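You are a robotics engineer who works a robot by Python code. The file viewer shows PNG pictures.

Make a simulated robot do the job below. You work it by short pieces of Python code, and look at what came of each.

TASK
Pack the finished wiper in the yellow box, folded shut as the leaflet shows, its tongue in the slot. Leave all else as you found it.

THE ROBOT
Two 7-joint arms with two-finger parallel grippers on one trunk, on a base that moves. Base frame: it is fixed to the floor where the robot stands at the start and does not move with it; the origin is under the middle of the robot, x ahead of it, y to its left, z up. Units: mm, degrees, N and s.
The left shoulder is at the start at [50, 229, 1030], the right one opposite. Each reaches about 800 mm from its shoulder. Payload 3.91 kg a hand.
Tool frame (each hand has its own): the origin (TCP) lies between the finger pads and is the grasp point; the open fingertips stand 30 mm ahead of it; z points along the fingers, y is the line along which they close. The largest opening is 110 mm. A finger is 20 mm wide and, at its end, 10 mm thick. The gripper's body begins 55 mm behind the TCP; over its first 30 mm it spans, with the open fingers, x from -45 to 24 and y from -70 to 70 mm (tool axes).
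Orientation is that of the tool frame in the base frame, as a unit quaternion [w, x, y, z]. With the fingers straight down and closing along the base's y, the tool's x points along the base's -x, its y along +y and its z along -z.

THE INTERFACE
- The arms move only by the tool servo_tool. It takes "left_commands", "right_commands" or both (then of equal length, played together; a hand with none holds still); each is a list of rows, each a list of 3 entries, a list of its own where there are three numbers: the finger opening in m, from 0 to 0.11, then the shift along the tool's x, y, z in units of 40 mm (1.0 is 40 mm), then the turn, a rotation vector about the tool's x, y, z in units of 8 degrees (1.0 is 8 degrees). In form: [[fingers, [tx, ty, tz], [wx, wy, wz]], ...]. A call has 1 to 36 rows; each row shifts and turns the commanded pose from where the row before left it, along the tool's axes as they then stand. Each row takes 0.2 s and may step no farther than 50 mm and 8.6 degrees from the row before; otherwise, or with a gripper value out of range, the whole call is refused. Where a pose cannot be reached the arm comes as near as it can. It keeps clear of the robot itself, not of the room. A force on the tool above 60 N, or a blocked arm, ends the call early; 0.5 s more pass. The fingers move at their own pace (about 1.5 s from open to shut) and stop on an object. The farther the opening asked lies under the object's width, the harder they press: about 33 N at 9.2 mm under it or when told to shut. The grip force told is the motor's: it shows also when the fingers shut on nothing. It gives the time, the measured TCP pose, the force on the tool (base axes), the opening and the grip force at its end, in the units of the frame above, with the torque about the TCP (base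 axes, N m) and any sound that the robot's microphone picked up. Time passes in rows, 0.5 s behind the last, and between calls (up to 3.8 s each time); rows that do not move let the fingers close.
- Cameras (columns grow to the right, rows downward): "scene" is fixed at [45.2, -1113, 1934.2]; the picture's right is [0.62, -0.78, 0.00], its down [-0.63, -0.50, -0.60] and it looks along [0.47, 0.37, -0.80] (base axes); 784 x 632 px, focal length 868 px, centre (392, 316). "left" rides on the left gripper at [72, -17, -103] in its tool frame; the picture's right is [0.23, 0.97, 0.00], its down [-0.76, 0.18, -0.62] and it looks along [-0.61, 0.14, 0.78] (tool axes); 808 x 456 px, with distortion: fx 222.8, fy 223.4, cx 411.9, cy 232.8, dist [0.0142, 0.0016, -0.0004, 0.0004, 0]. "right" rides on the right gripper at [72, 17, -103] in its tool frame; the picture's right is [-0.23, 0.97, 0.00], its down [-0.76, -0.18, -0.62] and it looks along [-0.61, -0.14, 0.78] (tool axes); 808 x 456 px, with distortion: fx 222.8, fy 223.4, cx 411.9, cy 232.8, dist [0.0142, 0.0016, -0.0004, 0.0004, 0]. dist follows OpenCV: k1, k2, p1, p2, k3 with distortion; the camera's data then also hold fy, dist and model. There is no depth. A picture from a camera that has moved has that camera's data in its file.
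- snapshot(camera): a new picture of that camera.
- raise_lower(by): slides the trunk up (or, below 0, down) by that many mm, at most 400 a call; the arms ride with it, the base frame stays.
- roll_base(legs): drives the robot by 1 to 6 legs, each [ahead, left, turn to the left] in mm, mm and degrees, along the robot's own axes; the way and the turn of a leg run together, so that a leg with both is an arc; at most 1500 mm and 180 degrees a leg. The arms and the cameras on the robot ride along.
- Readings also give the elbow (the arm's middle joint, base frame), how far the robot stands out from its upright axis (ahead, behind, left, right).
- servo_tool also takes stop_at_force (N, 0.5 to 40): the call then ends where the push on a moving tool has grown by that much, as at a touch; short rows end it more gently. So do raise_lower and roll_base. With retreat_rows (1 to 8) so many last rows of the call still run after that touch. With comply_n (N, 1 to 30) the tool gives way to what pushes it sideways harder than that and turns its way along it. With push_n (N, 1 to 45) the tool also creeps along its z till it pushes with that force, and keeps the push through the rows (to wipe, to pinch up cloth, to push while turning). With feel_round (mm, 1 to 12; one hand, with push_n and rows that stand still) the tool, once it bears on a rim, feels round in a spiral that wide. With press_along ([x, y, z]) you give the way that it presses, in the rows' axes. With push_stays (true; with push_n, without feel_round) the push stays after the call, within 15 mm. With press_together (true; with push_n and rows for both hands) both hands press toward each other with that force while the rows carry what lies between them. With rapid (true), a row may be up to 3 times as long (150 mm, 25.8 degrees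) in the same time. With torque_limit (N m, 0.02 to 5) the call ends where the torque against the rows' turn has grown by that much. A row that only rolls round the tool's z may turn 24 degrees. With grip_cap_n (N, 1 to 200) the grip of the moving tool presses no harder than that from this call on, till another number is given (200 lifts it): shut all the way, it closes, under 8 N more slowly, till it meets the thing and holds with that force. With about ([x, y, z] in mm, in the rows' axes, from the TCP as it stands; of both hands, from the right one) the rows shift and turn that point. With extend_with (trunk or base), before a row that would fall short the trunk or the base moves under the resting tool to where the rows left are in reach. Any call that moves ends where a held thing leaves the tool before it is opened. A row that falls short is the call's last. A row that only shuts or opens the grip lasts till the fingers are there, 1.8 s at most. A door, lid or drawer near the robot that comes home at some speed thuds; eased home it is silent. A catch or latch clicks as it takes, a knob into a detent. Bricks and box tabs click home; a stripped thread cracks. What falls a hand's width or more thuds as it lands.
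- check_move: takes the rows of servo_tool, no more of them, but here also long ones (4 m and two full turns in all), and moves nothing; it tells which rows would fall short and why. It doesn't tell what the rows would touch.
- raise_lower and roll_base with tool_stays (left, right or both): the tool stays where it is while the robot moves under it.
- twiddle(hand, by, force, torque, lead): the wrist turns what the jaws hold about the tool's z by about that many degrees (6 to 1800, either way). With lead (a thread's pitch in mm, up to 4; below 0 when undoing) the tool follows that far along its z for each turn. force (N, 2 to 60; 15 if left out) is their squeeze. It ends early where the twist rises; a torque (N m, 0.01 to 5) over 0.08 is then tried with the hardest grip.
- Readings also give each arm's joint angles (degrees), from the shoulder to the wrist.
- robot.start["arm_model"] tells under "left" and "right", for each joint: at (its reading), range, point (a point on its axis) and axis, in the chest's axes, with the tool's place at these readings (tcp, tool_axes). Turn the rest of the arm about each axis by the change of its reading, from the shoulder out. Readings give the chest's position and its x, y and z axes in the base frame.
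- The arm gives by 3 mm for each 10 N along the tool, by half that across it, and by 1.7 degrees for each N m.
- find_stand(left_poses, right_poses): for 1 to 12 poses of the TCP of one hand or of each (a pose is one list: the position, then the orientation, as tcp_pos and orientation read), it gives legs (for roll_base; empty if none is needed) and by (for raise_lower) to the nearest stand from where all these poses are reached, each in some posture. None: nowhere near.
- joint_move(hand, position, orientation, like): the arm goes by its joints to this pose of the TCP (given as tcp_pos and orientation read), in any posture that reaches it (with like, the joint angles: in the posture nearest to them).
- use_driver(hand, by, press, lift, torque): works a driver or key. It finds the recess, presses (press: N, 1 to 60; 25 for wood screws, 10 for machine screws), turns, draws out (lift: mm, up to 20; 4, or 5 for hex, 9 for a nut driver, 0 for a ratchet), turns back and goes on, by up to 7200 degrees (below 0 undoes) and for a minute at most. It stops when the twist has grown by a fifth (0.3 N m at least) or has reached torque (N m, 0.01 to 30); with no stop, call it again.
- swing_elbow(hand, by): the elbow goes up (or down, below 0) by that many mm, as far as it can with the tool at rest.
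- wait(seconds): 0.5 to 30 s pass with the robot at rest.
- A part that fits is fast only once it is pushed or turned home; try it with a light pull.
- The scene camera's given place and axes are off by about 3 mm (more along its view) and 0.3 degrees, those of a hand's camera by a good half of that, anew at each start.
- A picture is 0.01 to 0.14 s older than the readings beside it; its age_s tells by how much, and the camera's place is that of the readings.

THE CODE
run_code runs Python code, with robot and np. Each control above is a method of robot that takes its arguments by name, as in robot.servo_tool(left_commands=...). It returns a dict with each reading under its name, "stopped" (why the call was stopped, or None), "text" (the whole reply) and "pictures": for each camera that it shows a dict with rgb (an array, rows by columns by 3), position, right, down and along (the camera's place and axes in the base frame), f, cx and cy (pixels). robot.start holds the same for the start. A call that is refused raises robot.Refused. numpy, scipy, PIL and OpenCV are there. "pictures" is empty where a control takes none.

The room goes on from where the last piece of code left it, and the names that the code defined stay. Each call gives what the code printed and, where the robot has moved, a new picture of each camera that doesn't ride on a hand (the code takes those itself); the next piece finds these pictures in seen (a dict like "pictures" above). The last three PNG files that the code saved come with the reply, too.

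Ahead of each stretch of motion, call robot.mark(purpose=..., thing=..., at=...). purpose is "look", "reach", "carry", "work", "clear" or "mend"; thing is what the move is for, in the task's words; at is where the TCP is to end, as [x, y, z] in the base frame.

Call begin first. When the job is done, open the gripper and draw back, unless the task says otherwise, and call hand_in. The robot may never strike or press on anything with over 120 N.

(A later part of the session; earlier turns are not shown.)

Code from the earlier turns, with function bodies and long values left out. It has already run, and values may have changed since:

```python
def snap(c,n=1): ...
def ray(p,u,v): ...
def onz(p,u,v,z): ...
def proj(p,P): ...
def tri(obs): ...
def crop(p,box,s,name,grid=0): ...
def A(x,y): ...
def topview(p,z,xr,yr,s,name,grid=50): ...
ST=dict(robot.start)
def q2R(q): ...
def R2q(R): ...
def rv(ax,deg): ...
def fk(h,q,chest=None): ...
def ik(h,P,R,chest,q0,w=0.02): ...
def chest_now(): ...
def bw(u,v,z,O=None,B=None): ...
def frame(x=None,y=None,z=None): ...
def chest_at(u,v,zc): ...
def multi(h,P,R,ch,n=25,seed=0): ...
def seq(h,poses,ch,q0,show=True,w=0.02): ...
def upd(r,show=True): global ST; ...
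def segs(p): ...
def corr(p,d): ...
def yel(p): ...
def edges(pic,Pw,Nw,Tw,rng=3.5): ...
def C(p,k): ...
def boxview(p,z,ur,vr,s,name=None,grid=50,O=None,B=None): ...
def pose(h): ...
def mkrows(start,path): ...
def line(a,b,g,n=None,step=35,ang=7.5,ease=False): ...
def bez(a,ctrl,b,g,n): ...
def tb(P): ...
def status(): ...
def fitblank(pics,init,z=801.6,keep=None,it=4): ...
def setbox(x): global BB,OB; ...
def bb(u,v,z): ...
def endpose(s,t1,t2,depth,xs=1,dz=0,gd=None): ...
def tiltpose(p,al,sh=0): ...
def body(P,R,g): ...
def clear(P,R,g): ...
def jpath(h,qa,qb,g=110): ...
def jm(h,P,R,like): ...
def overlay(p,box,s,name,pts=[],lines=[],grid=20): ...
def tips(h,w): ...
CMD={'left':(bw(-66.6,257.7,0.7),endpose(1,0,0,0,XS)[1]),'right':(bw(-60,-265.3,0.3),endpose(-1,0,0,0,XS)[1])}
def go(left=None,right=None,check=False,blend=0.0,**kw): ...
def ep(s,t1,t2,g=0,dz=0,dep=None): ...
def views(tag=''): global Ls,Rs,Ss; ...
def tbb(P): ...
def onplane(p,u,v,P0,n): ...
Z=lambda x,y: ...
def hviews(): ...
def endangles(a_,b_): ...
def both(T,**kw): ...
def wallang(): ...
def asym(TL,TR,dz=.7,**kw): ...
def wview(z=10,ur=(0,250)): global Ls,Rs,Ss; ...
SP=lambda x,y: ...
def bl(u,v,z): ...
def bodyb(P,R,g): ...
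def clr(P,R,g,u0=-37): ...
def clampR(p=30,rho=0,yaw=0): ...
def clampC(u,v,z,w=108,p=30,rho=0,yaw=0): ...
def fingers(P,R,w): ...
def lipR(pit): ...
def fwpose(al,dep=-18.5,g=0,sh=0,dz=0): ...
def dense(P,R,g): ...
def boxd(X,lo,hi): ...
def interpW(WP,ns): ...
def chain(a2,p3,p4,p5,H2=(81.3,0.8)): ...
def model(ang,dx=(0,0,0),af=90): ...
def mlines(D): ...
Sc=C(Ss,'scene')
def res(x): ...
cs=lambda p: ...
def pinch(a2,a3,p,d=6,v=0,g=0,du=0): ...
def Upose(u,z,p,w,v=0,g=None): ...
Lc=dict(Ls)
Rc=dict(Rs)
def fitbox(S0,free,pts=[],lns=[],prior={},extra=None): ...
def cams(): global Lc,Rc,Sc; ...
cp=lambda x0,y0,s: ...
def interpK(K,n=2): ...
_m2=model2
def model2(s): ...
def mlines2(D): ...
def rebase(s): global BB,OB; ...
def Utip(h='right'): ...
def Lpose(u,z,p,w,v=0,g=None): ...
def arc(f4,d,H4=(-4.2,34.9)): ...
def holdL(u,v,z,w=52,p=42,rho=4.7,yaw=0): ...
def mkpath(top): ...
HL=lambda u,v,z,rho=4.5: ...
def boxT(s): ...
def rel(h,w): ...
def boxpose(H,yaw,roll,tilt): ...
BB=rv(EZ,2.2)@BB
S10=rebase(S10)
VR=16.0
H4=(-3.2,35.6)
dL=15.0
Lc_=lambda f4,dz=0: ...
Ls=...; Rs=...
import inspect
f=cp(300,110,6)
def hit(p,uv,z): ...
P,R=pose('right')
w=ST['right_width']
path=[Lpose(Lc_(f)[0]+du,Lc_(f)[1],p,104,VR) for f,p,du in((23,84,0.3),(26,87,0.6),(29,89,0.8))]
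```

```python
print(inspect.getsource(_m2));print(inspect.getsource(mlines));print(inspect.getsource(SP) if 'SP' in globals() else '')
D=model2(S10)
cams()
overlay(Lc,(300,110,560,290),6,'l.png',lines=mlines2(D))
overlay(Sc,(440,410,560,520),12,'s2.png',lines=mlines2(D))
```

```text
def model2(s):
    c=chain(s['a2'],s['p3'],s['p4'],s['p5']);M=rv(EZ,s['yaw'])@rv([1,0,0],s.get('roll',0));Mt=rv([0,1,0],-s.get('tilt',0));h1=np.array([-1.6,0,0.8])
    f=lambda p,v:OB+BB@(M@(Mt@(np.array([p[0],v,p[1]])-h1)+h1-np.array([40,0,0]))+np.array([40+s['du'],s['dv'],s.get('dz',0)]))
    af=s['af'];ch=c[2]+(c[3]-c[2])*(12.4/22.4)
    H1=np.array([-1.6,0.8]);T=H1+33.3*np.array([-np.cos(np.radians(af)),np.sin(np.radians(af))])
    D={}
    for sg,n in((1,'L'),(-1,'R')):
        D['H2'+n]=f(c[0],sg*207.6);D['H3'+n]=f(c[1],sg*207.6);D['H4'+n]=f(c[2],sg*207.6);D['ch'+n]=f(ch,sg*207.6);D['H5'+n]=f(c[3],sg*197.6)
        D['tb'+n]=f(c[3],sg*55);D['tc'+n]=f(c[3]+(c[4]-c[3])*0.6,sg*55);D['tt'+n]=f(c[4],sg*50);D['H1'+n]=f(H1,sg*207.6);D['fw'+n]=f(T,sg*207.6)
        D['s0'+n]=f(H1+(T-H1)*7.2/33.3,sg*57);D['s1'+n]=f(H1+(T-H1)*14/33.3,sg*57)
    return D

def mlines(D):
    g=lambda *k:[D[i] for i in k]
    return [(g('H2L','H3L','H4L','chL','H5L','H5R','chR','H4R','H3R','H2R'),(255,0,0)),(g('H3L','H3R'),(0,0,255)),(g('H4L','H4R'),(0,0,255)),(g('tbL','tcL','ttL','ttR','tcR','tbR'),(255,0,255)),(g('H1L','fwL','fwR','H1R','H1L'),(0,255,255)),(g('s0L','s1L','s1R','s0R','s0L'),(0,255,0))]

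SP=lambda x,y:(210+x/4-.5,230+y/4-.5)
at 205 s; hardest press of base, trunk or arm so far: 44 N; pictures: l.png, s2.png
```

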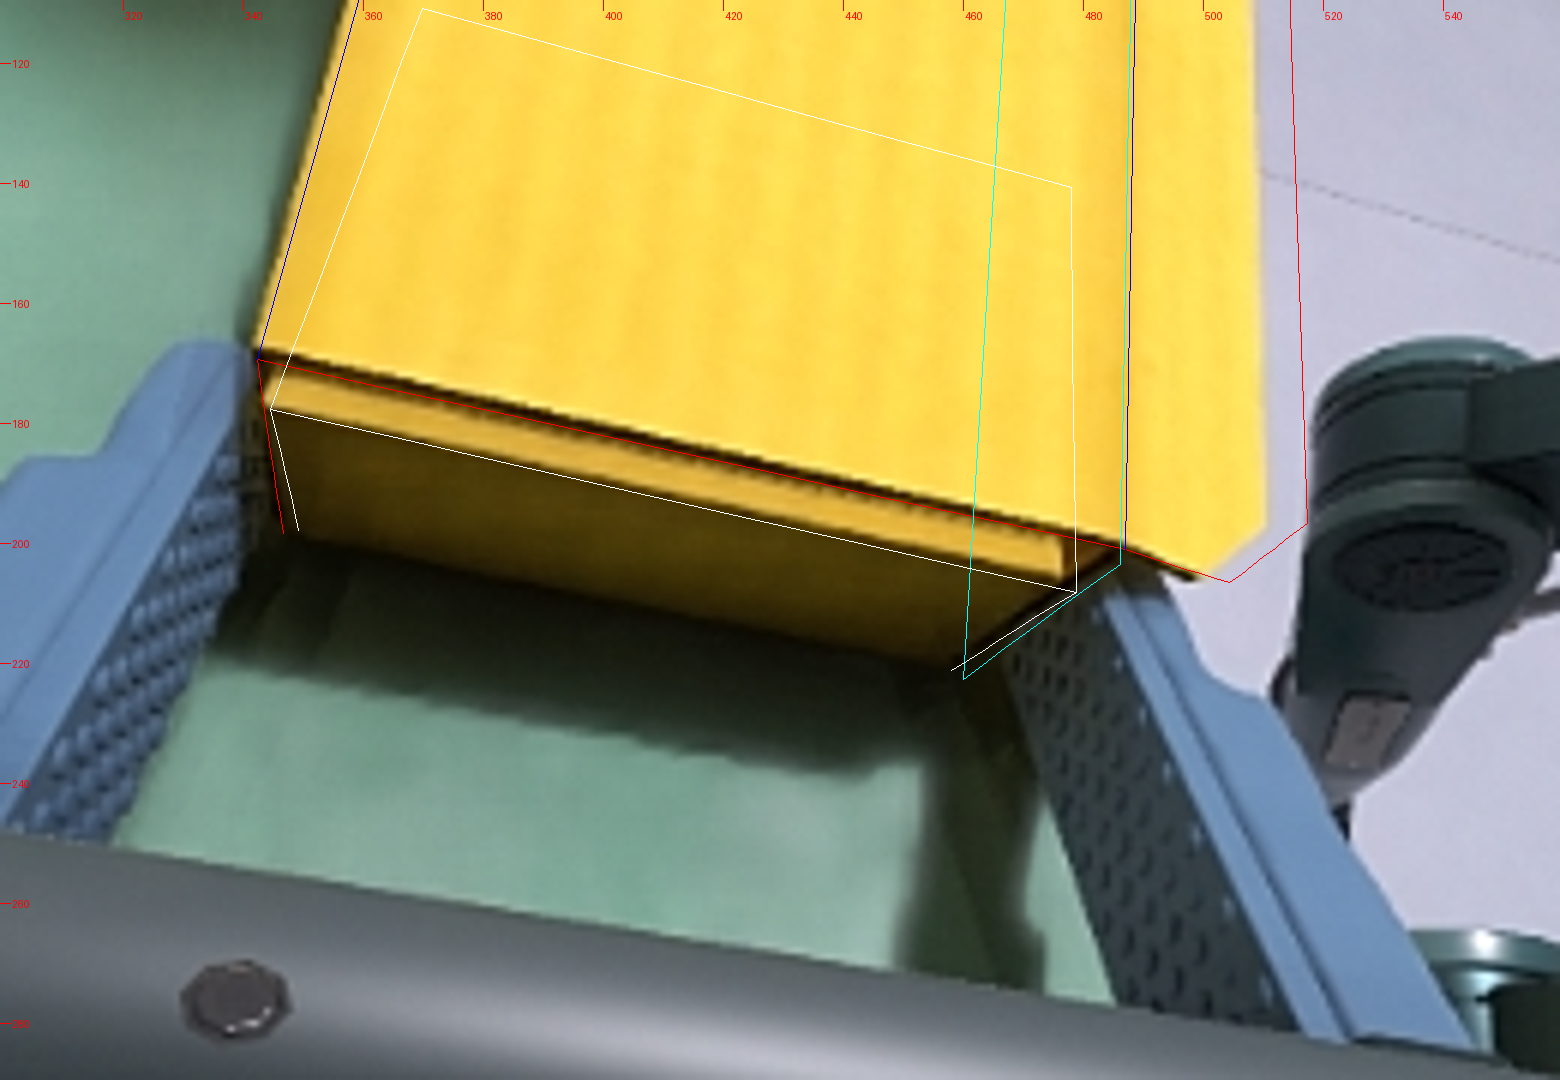

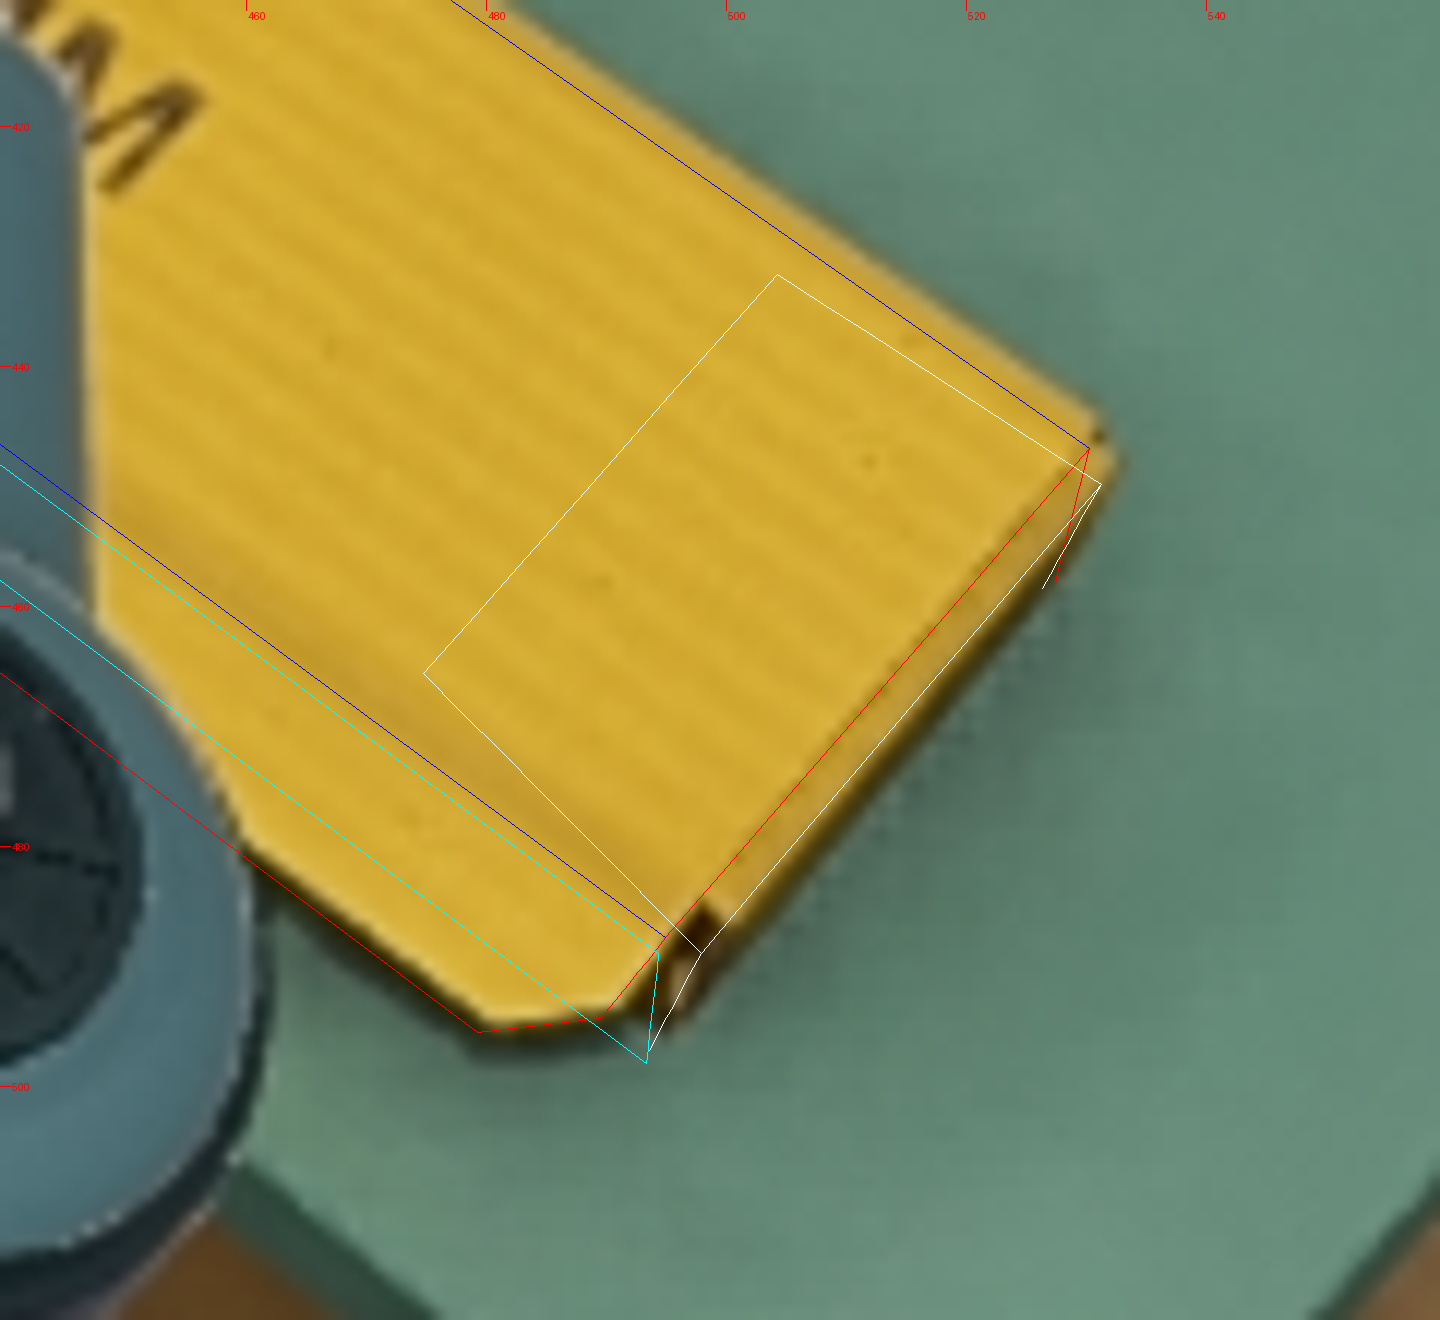

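```python
fl=cp(300,110,6);fs=cp(440,410,12);fr=cp(300,110,5)
pts=[(Lc,'H3L',fl(256,352),1),(Lc,'H4L',fl(1112,543),1),(Lc,'chL',fl(1200,581),1),(Lc,'H5L',fl(1266,526),1),(Lc,'e0fL',fl(952,660),1),(Lc,'e0bL',fl(288,535),.7),(Lc,'HdfL',fl(1062,583),1),(Lc,'HdbL',fl(262,406),1),
(Sc,'H3R',fs(1100,420),1.5),(Sc,'chR',fs(625,1010),1.5),(Sc,'H5R',fs(488,1026),1.5),(Sc,'HdbR',fs(1120,462),1.5),(Sc,'HdfR',fs(728,935),1),(Sc,'H1R',fs(668,1040),0.7),(Sc,'H3L',SP(440,277),1.5),(Sc,'H5L',SP(274,462),1.5)]
lns=[(Lc,('H3L','H3R'),fl(348,0),.7),(Lc,('H5L','H5R'),fl(1253,0),.7),(Rc,('H3L','H3R'),fr(0,78),.5),(Rc,('H3L','H3R'),fr(358,818),.5),(Rc,('H5L','H5R'),fr(1024,20),.5),(Rc,('H5L','H5R'),fr(1008,700),.5)]
S11=fitbox(S10,['du','dv','yaw','tilt','dz','roll','a2','p3','p4','eL','eR'],pts,lns,dict(roll=(0,.3),dz=(0,1),a2=(90,1.5),p3=(89,1.5)))
D=model2(S11)
for k in('H3','H4','H5','H1','H2'): print(k,tbb(D[k+'L']).round(1),tbb(D[k+'R']).round(1))
```

```text
{'du': (2.1, 0.5), 'dv': (-0.7, 0.4), 'yaw': (0.3, 0.1), 'tilt': (0.3, 0.6), 'dz': (0.7, 0.7), 'roll': (-0.1, 0.2), 'a2': (90.1, 0.6), 'p3': (89.2, 0.7), 'p4': (17.0, 2.6), 'eL': (82.4, 1.0), 'eR': (82.6, 1.5)}
[-0.9  0.5  0.4  0.4  0.6  0.7  0.5  1.  -1.2  0.4  0.4 -1.1  0.9  0.2 -0.1 -0.1  0.9  1.2 -0.2 -0.   1.7  0.2  0.1  0.1 -0.2 -0.1  0.1  0.3  0.8 -0.4  0.7
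 -0.3 -0.1 -0.1 -0.1 -0.8  0.5 -0.6 -0.5  0.7  0.1  0.1]
H3 [ 82.  207.2  35.5] [  84.4 -208.    36.6]
H4 [ -2.5 206.7  36. ] [  -0.1 -208.4   37.1]
H5 [-23.9 196.6  29.6] [ -21.7 -198.6   30.6]
H1 [ -0.7 206.7   1. ] [   1.7 -208.5    2.1]
H2 [ 82.2 207.2   1.5] [  84.6 -208.     2.6]
at 205 s; hardest press of base, trunk or arm so far: 44 N; pictures: none, as the robot has not moved
```

```python
P0,R0=CMD['right']
dP=lambda du,dz,dv=0:BB@np.array([du,dv,dz])
path=[(P0+dP(-0.3,-0.8),R0,101),(P0+dP(-0.1,-2.0),R0,101),(P0+dP(0.2,-3.2),R0,97.7),(P0+dP(0.4,-4.2),R0,97.7)]
robot.mark(purpose='work',thing='lip of the yellow box',at=[float(x) for x in path[-1][0]])
r=go(right=path)
print(Utip())
views();crop(Rs,(300,110,560,290),5,'r.png');crop(Ls,(300,110,560,290),6,'l.png')
```

```text
stopped: None t 206.1
['hardest press of base, trunk or arm so far: 44 N']
right meas-cmd [-1.3 -0.8  2.9] [-0.2  1.1  0.4]
left uvz [ 34.5 208.5  27.5] F [1.1 0.9 0.8] M [ 0.06 -0.06  0.08] w 87.0 g 2.1 q [  87.   35. -143.   59. -161.  -59.   52.] x [ 0.04 -0.53  0.85] z [ 0.05 -0.85 -0.53]
right uvz [39.7 -3.9 58.6] F [-1.  -1.9 11.7] M [-0.03  0.27  0.22] w 100.1 g 6.9 q [ 70.   2. -77.  57.  66. -91. -40.] x [ 0.05 -1.    0.04] z [-0.   -0.04 -1.  ]
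(array([85.3, 14.4, 28.5]), array([-14.8,  13.7,  28.7]))
at 206 s; hardest press of base, trunk or arm so far: 44 N; pictures: scene, s.png, r.png, l.png
```

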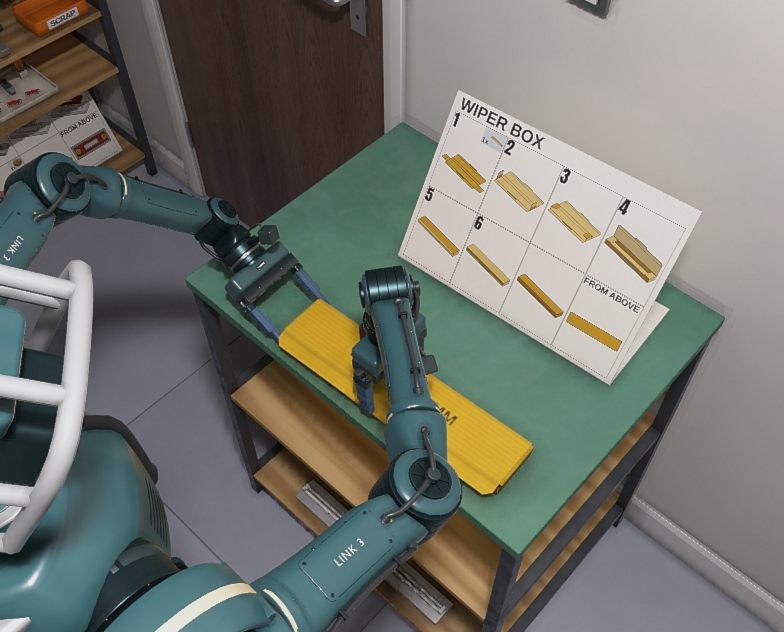

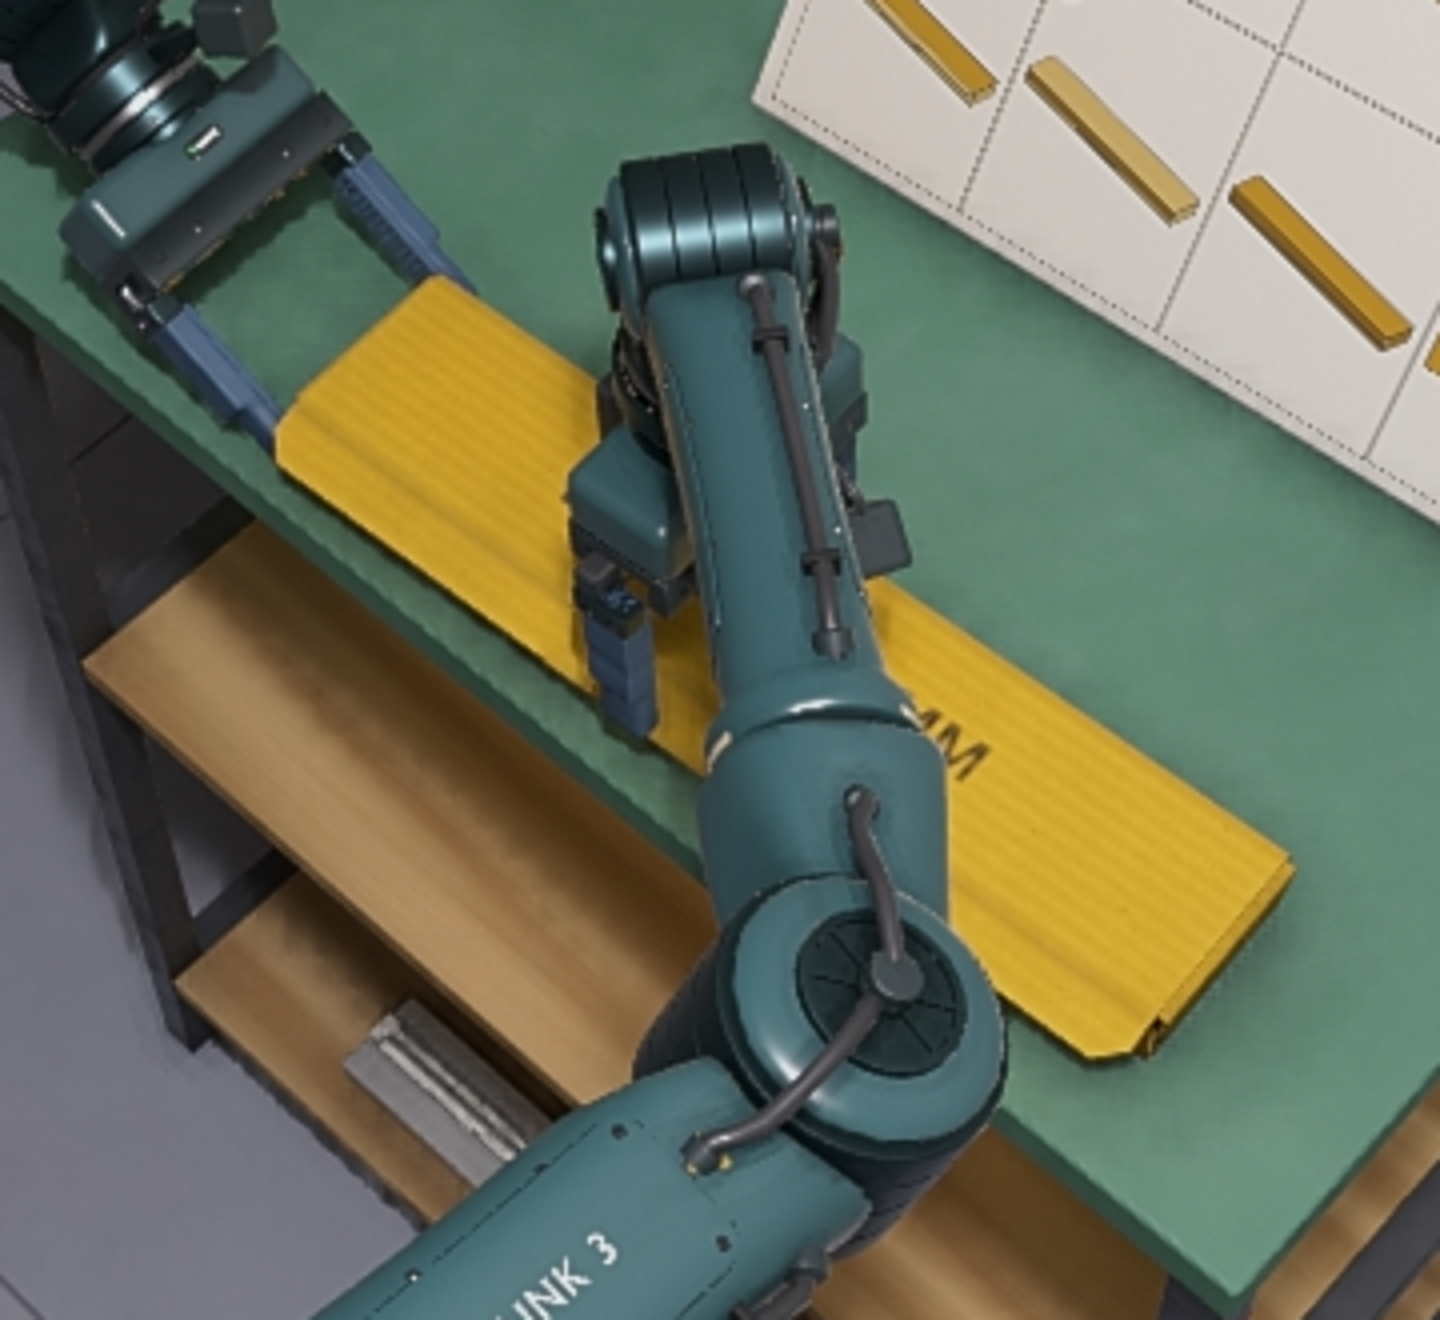

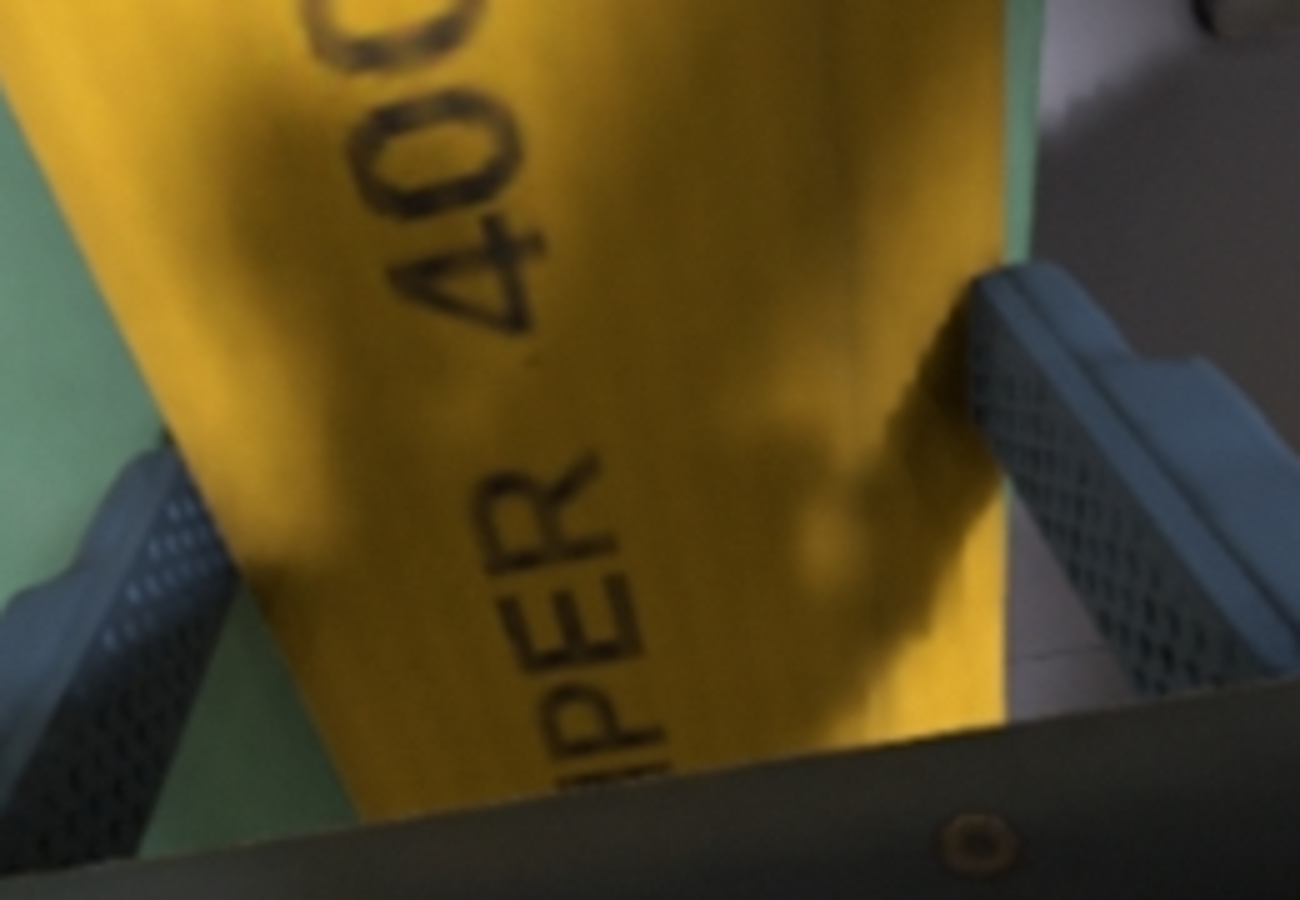

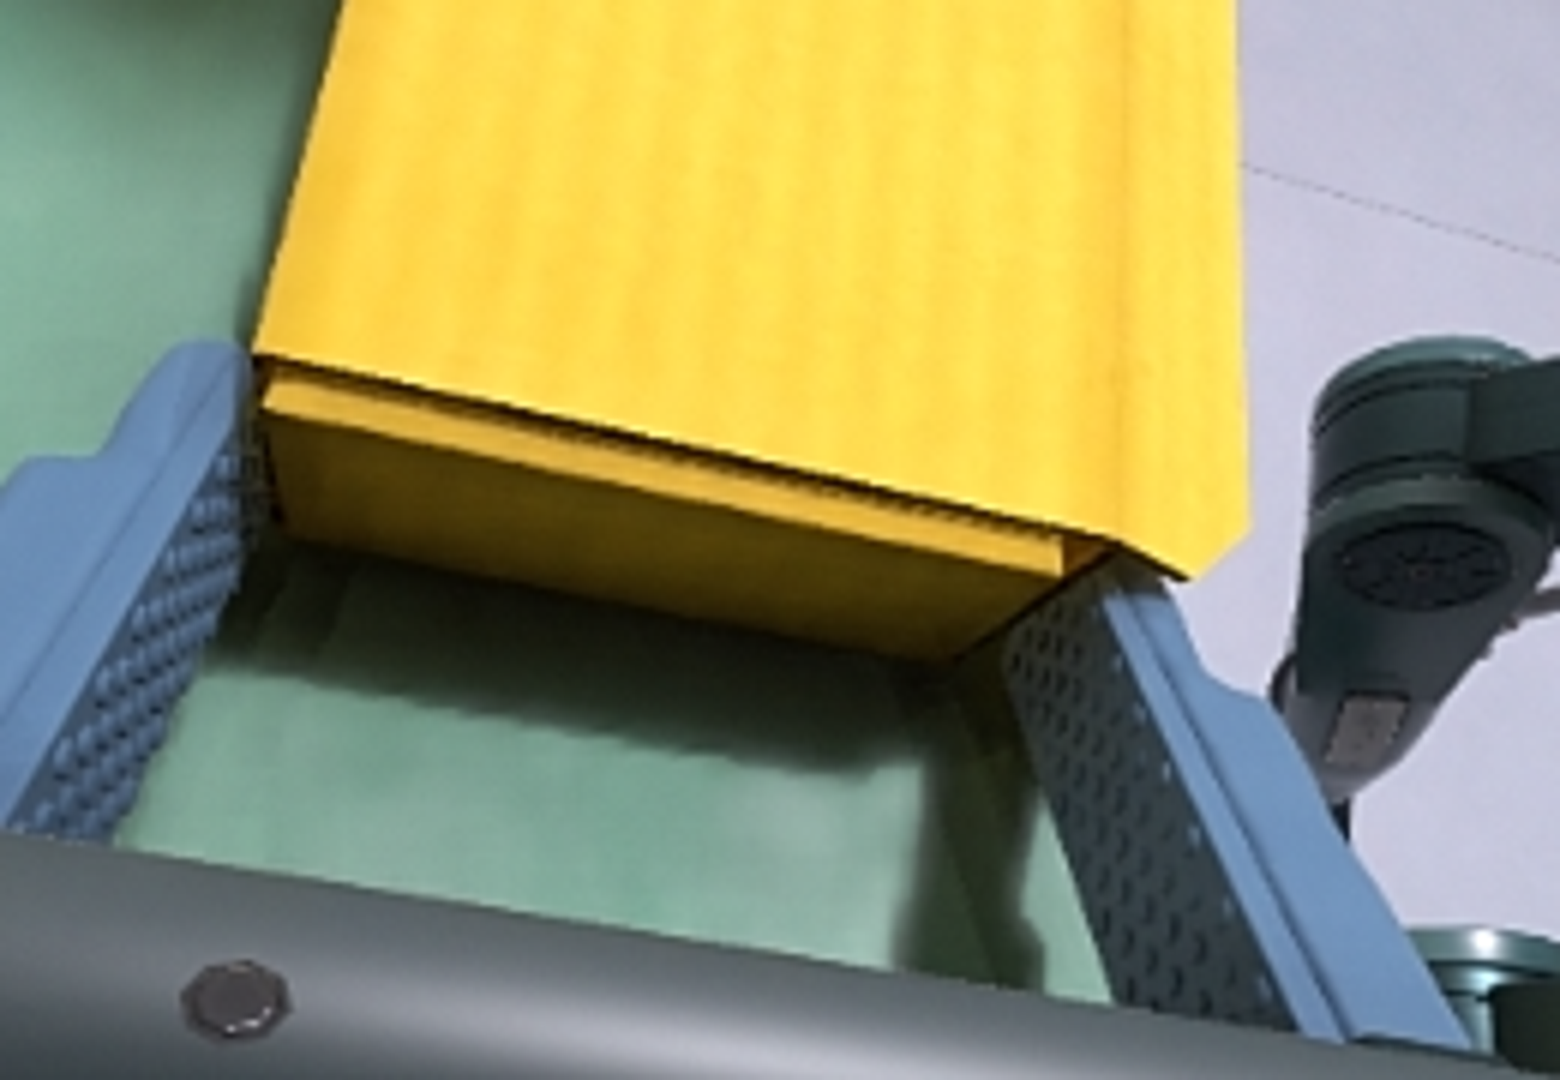

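```python
def rock(base,dp,dw,g,dz=0,du=0,Cp=None):
    P0,R0=base;Cp=CP if Cp is None else Cp
    M=rv(BB[:,1],dp);R=M@R0;P=Cp+M@(P0-Cp)-R[:,1]*dw/2+BB@np.array([du,0,dz])
    return P,R,g
CP=bb(85.3,16,31)+(CMD['right'][0]-pose('right')[0])
b0=CMD['right']
path=[rock(b0,-0.7,0.7,97.7),rock(b0,-1.4,1.4,97.7),rock(b0,-1.9,2.0,94.6),rock(b0,-2.1,2.2,94.6)]
for x in path: print(tbb(x[0]).round(1))
robot.mark(purpose='work',thing='lip of the yellow box',at=[float(x) for x in path[-1][0]])
r=go(right=path)
print(Utip())
views();crop(Rs,(300,110,560,290),5,'r.png');crop(Ls,(300,110,560,290),6,'l.png')
```

```text
[36.7 16.  55.1]
[36.7 16.  54.5]
[36.8 16.  54.1]
[36.8 16.  53.9]
stopped: stopped in row 4 (left hand): the held thing left the tool; the commanded pose is now the measured one t 207.4
['hardest press of base, trunk or arm so far: 44 N']
right meas-cmd [0. 0. 0.] [0. 0. 0.]
left uvz [ 34.3 208.4  27.2] F [-0.1 -0.7  0.3] M [ 0.04 -0.08  0.01] w 87.0 g 1.5 q [  87.   35. -143.   59. -161.  -59.   52.] x [ 0.03 -0.53  0.85] z [ 0.05 -0.85 -0.53]
right uvz [41.  -3.5 60.3] F [-0.4 -1.2  5. ] M [-0.01  0.31  0.01] w 97.8 g 7.8 q [ 70.   2. -77.  58.  65. -90. -40.] x [ 0.06 -1.    0.04] z [ 0.01 -0.04 -1.  ]
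(array([85.8, 15. , 30.7]), array([-12. ,  14.1,  29.9]))
at 207 s; hardest press of base, trunk or arm so far: 44 N; pictures: scene, s.png, r.png, l.png
```

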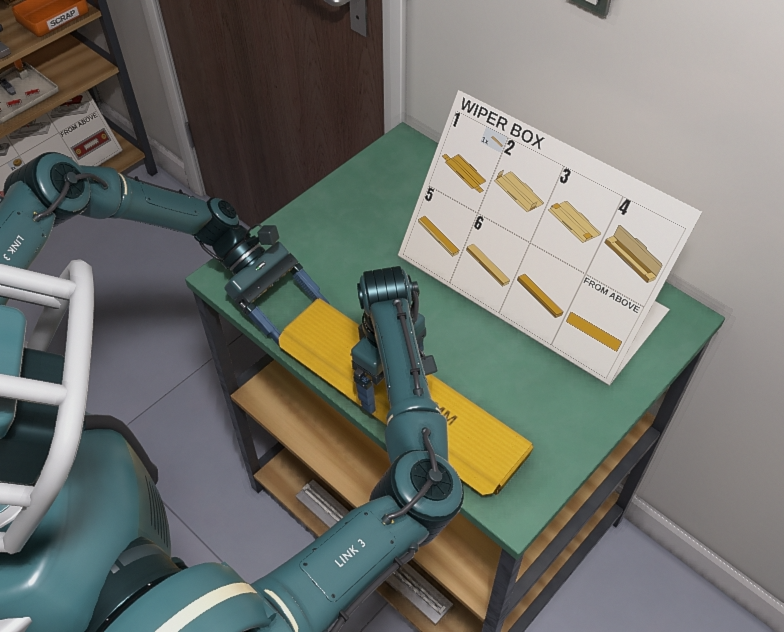

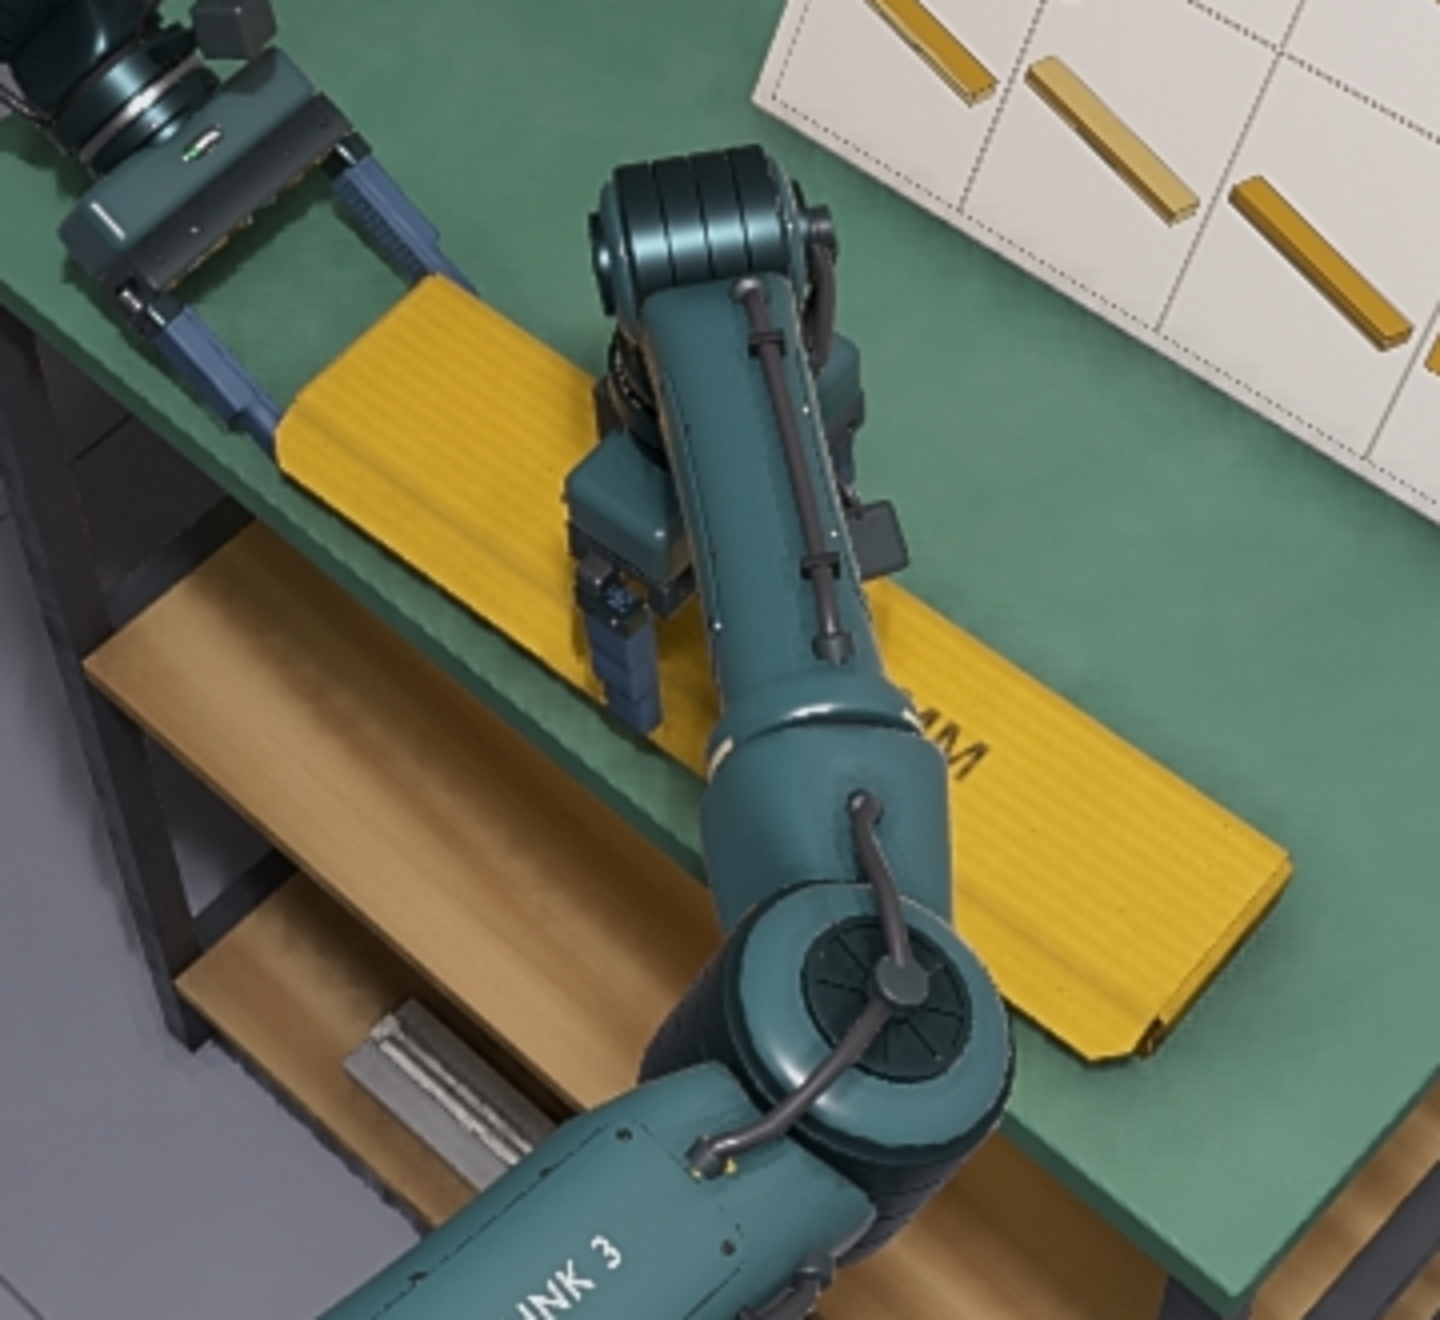

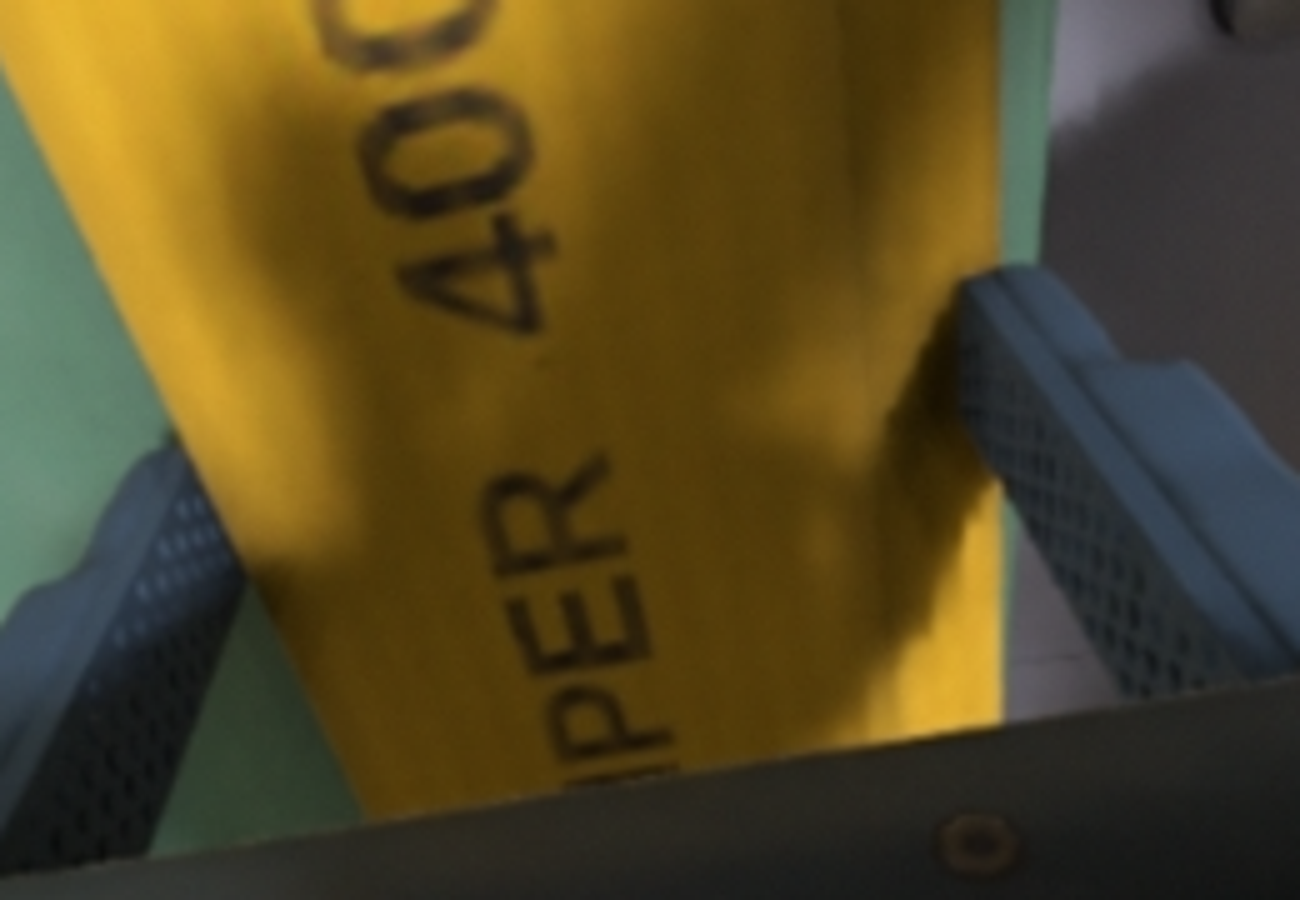

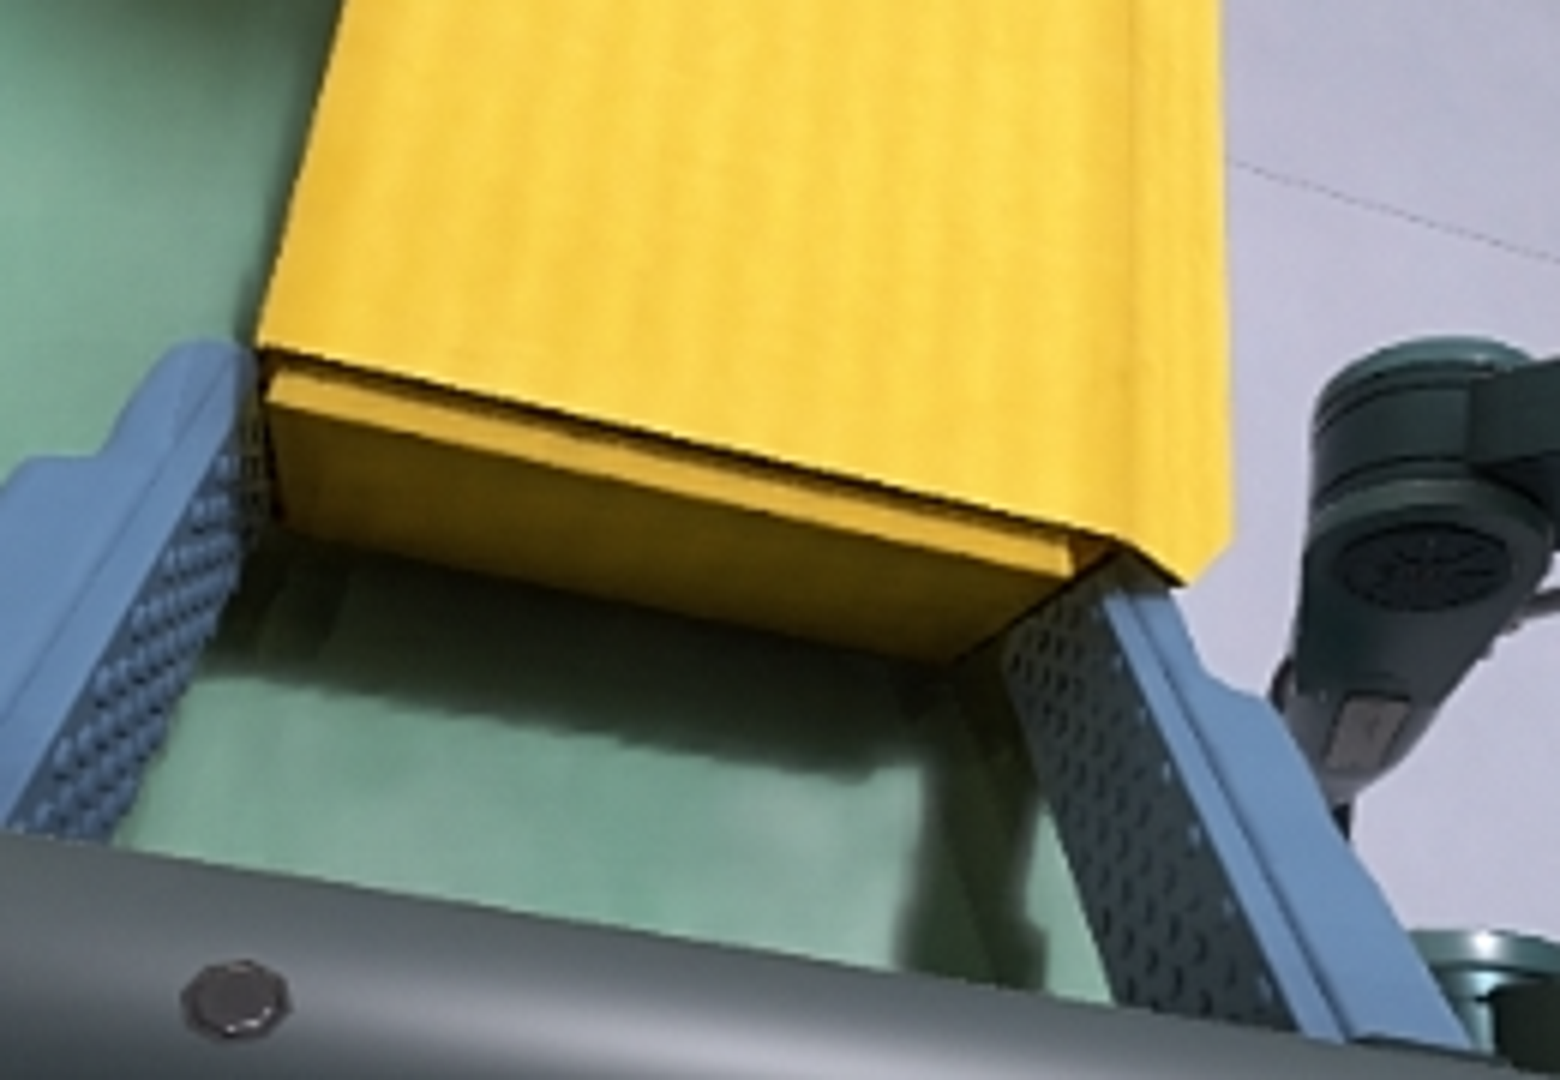

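```python
CMD['left']=pose('left');CMD['right']=pose('right')
P0,R0=CMD['left']
path=[(P0+dP(0.5,0,1),R0,90.5),(P0+dP(0.5,0.3,5),R0,90.5),(P0+dP(0.5,1,10),R0,90.5),(P0+dP(0.5,2,16),R0,90.5),(P0+dP(0.5,3,22),R0,90.5)]
go(left=path,check=True)
robot.mark(purpose='clear',thing='left end of the yellow box',at=[float(x) for x in path[-1][0]])
r=go(left=path,stop_at_force=4)
print(Utip())
views();crop(Rs,(300,110,560,290),5,'r.png');crop(Ls,(300,90,560,270),6,'l.png')
```

```text
every row is in reach
stopped: None t 209.2
['hardest press of base, trunk or arm so far: 44 N']
left meas-cmd [-1.  -0.3  0.1] [ 0.1 -0.   0.1]
left uvz [ 32.8 230.1  30.3] F [-0.3 -0.   0.3] M [-0.01  0.01 -0.01] w 91.3 g 0.1 q [  88.   36. -144.   57. -162.  -62.   52.] x [ 0.03 -0.53  0.85] z [ 0.05 -0.85 -0.53]
right uvz [41.1 -3.3 60.5] F [-0.7 -0.8  5.3] M [0.02 0.28 0.02] w 97.7 g 7.5 q [ 70.   2. -77.  58.  65. -90. -40.] x [ 0.06 -1.    0.04] z [ 0.01 -0.04 -1.  ]
(array([85.9, 15.1, 31. ]), array([-11.8,  14.3,  30.1]))
at 209 s; hardest press of base, trunk or arm so far: 44 N; pictures: scene, s.png, r.png, l.png
```

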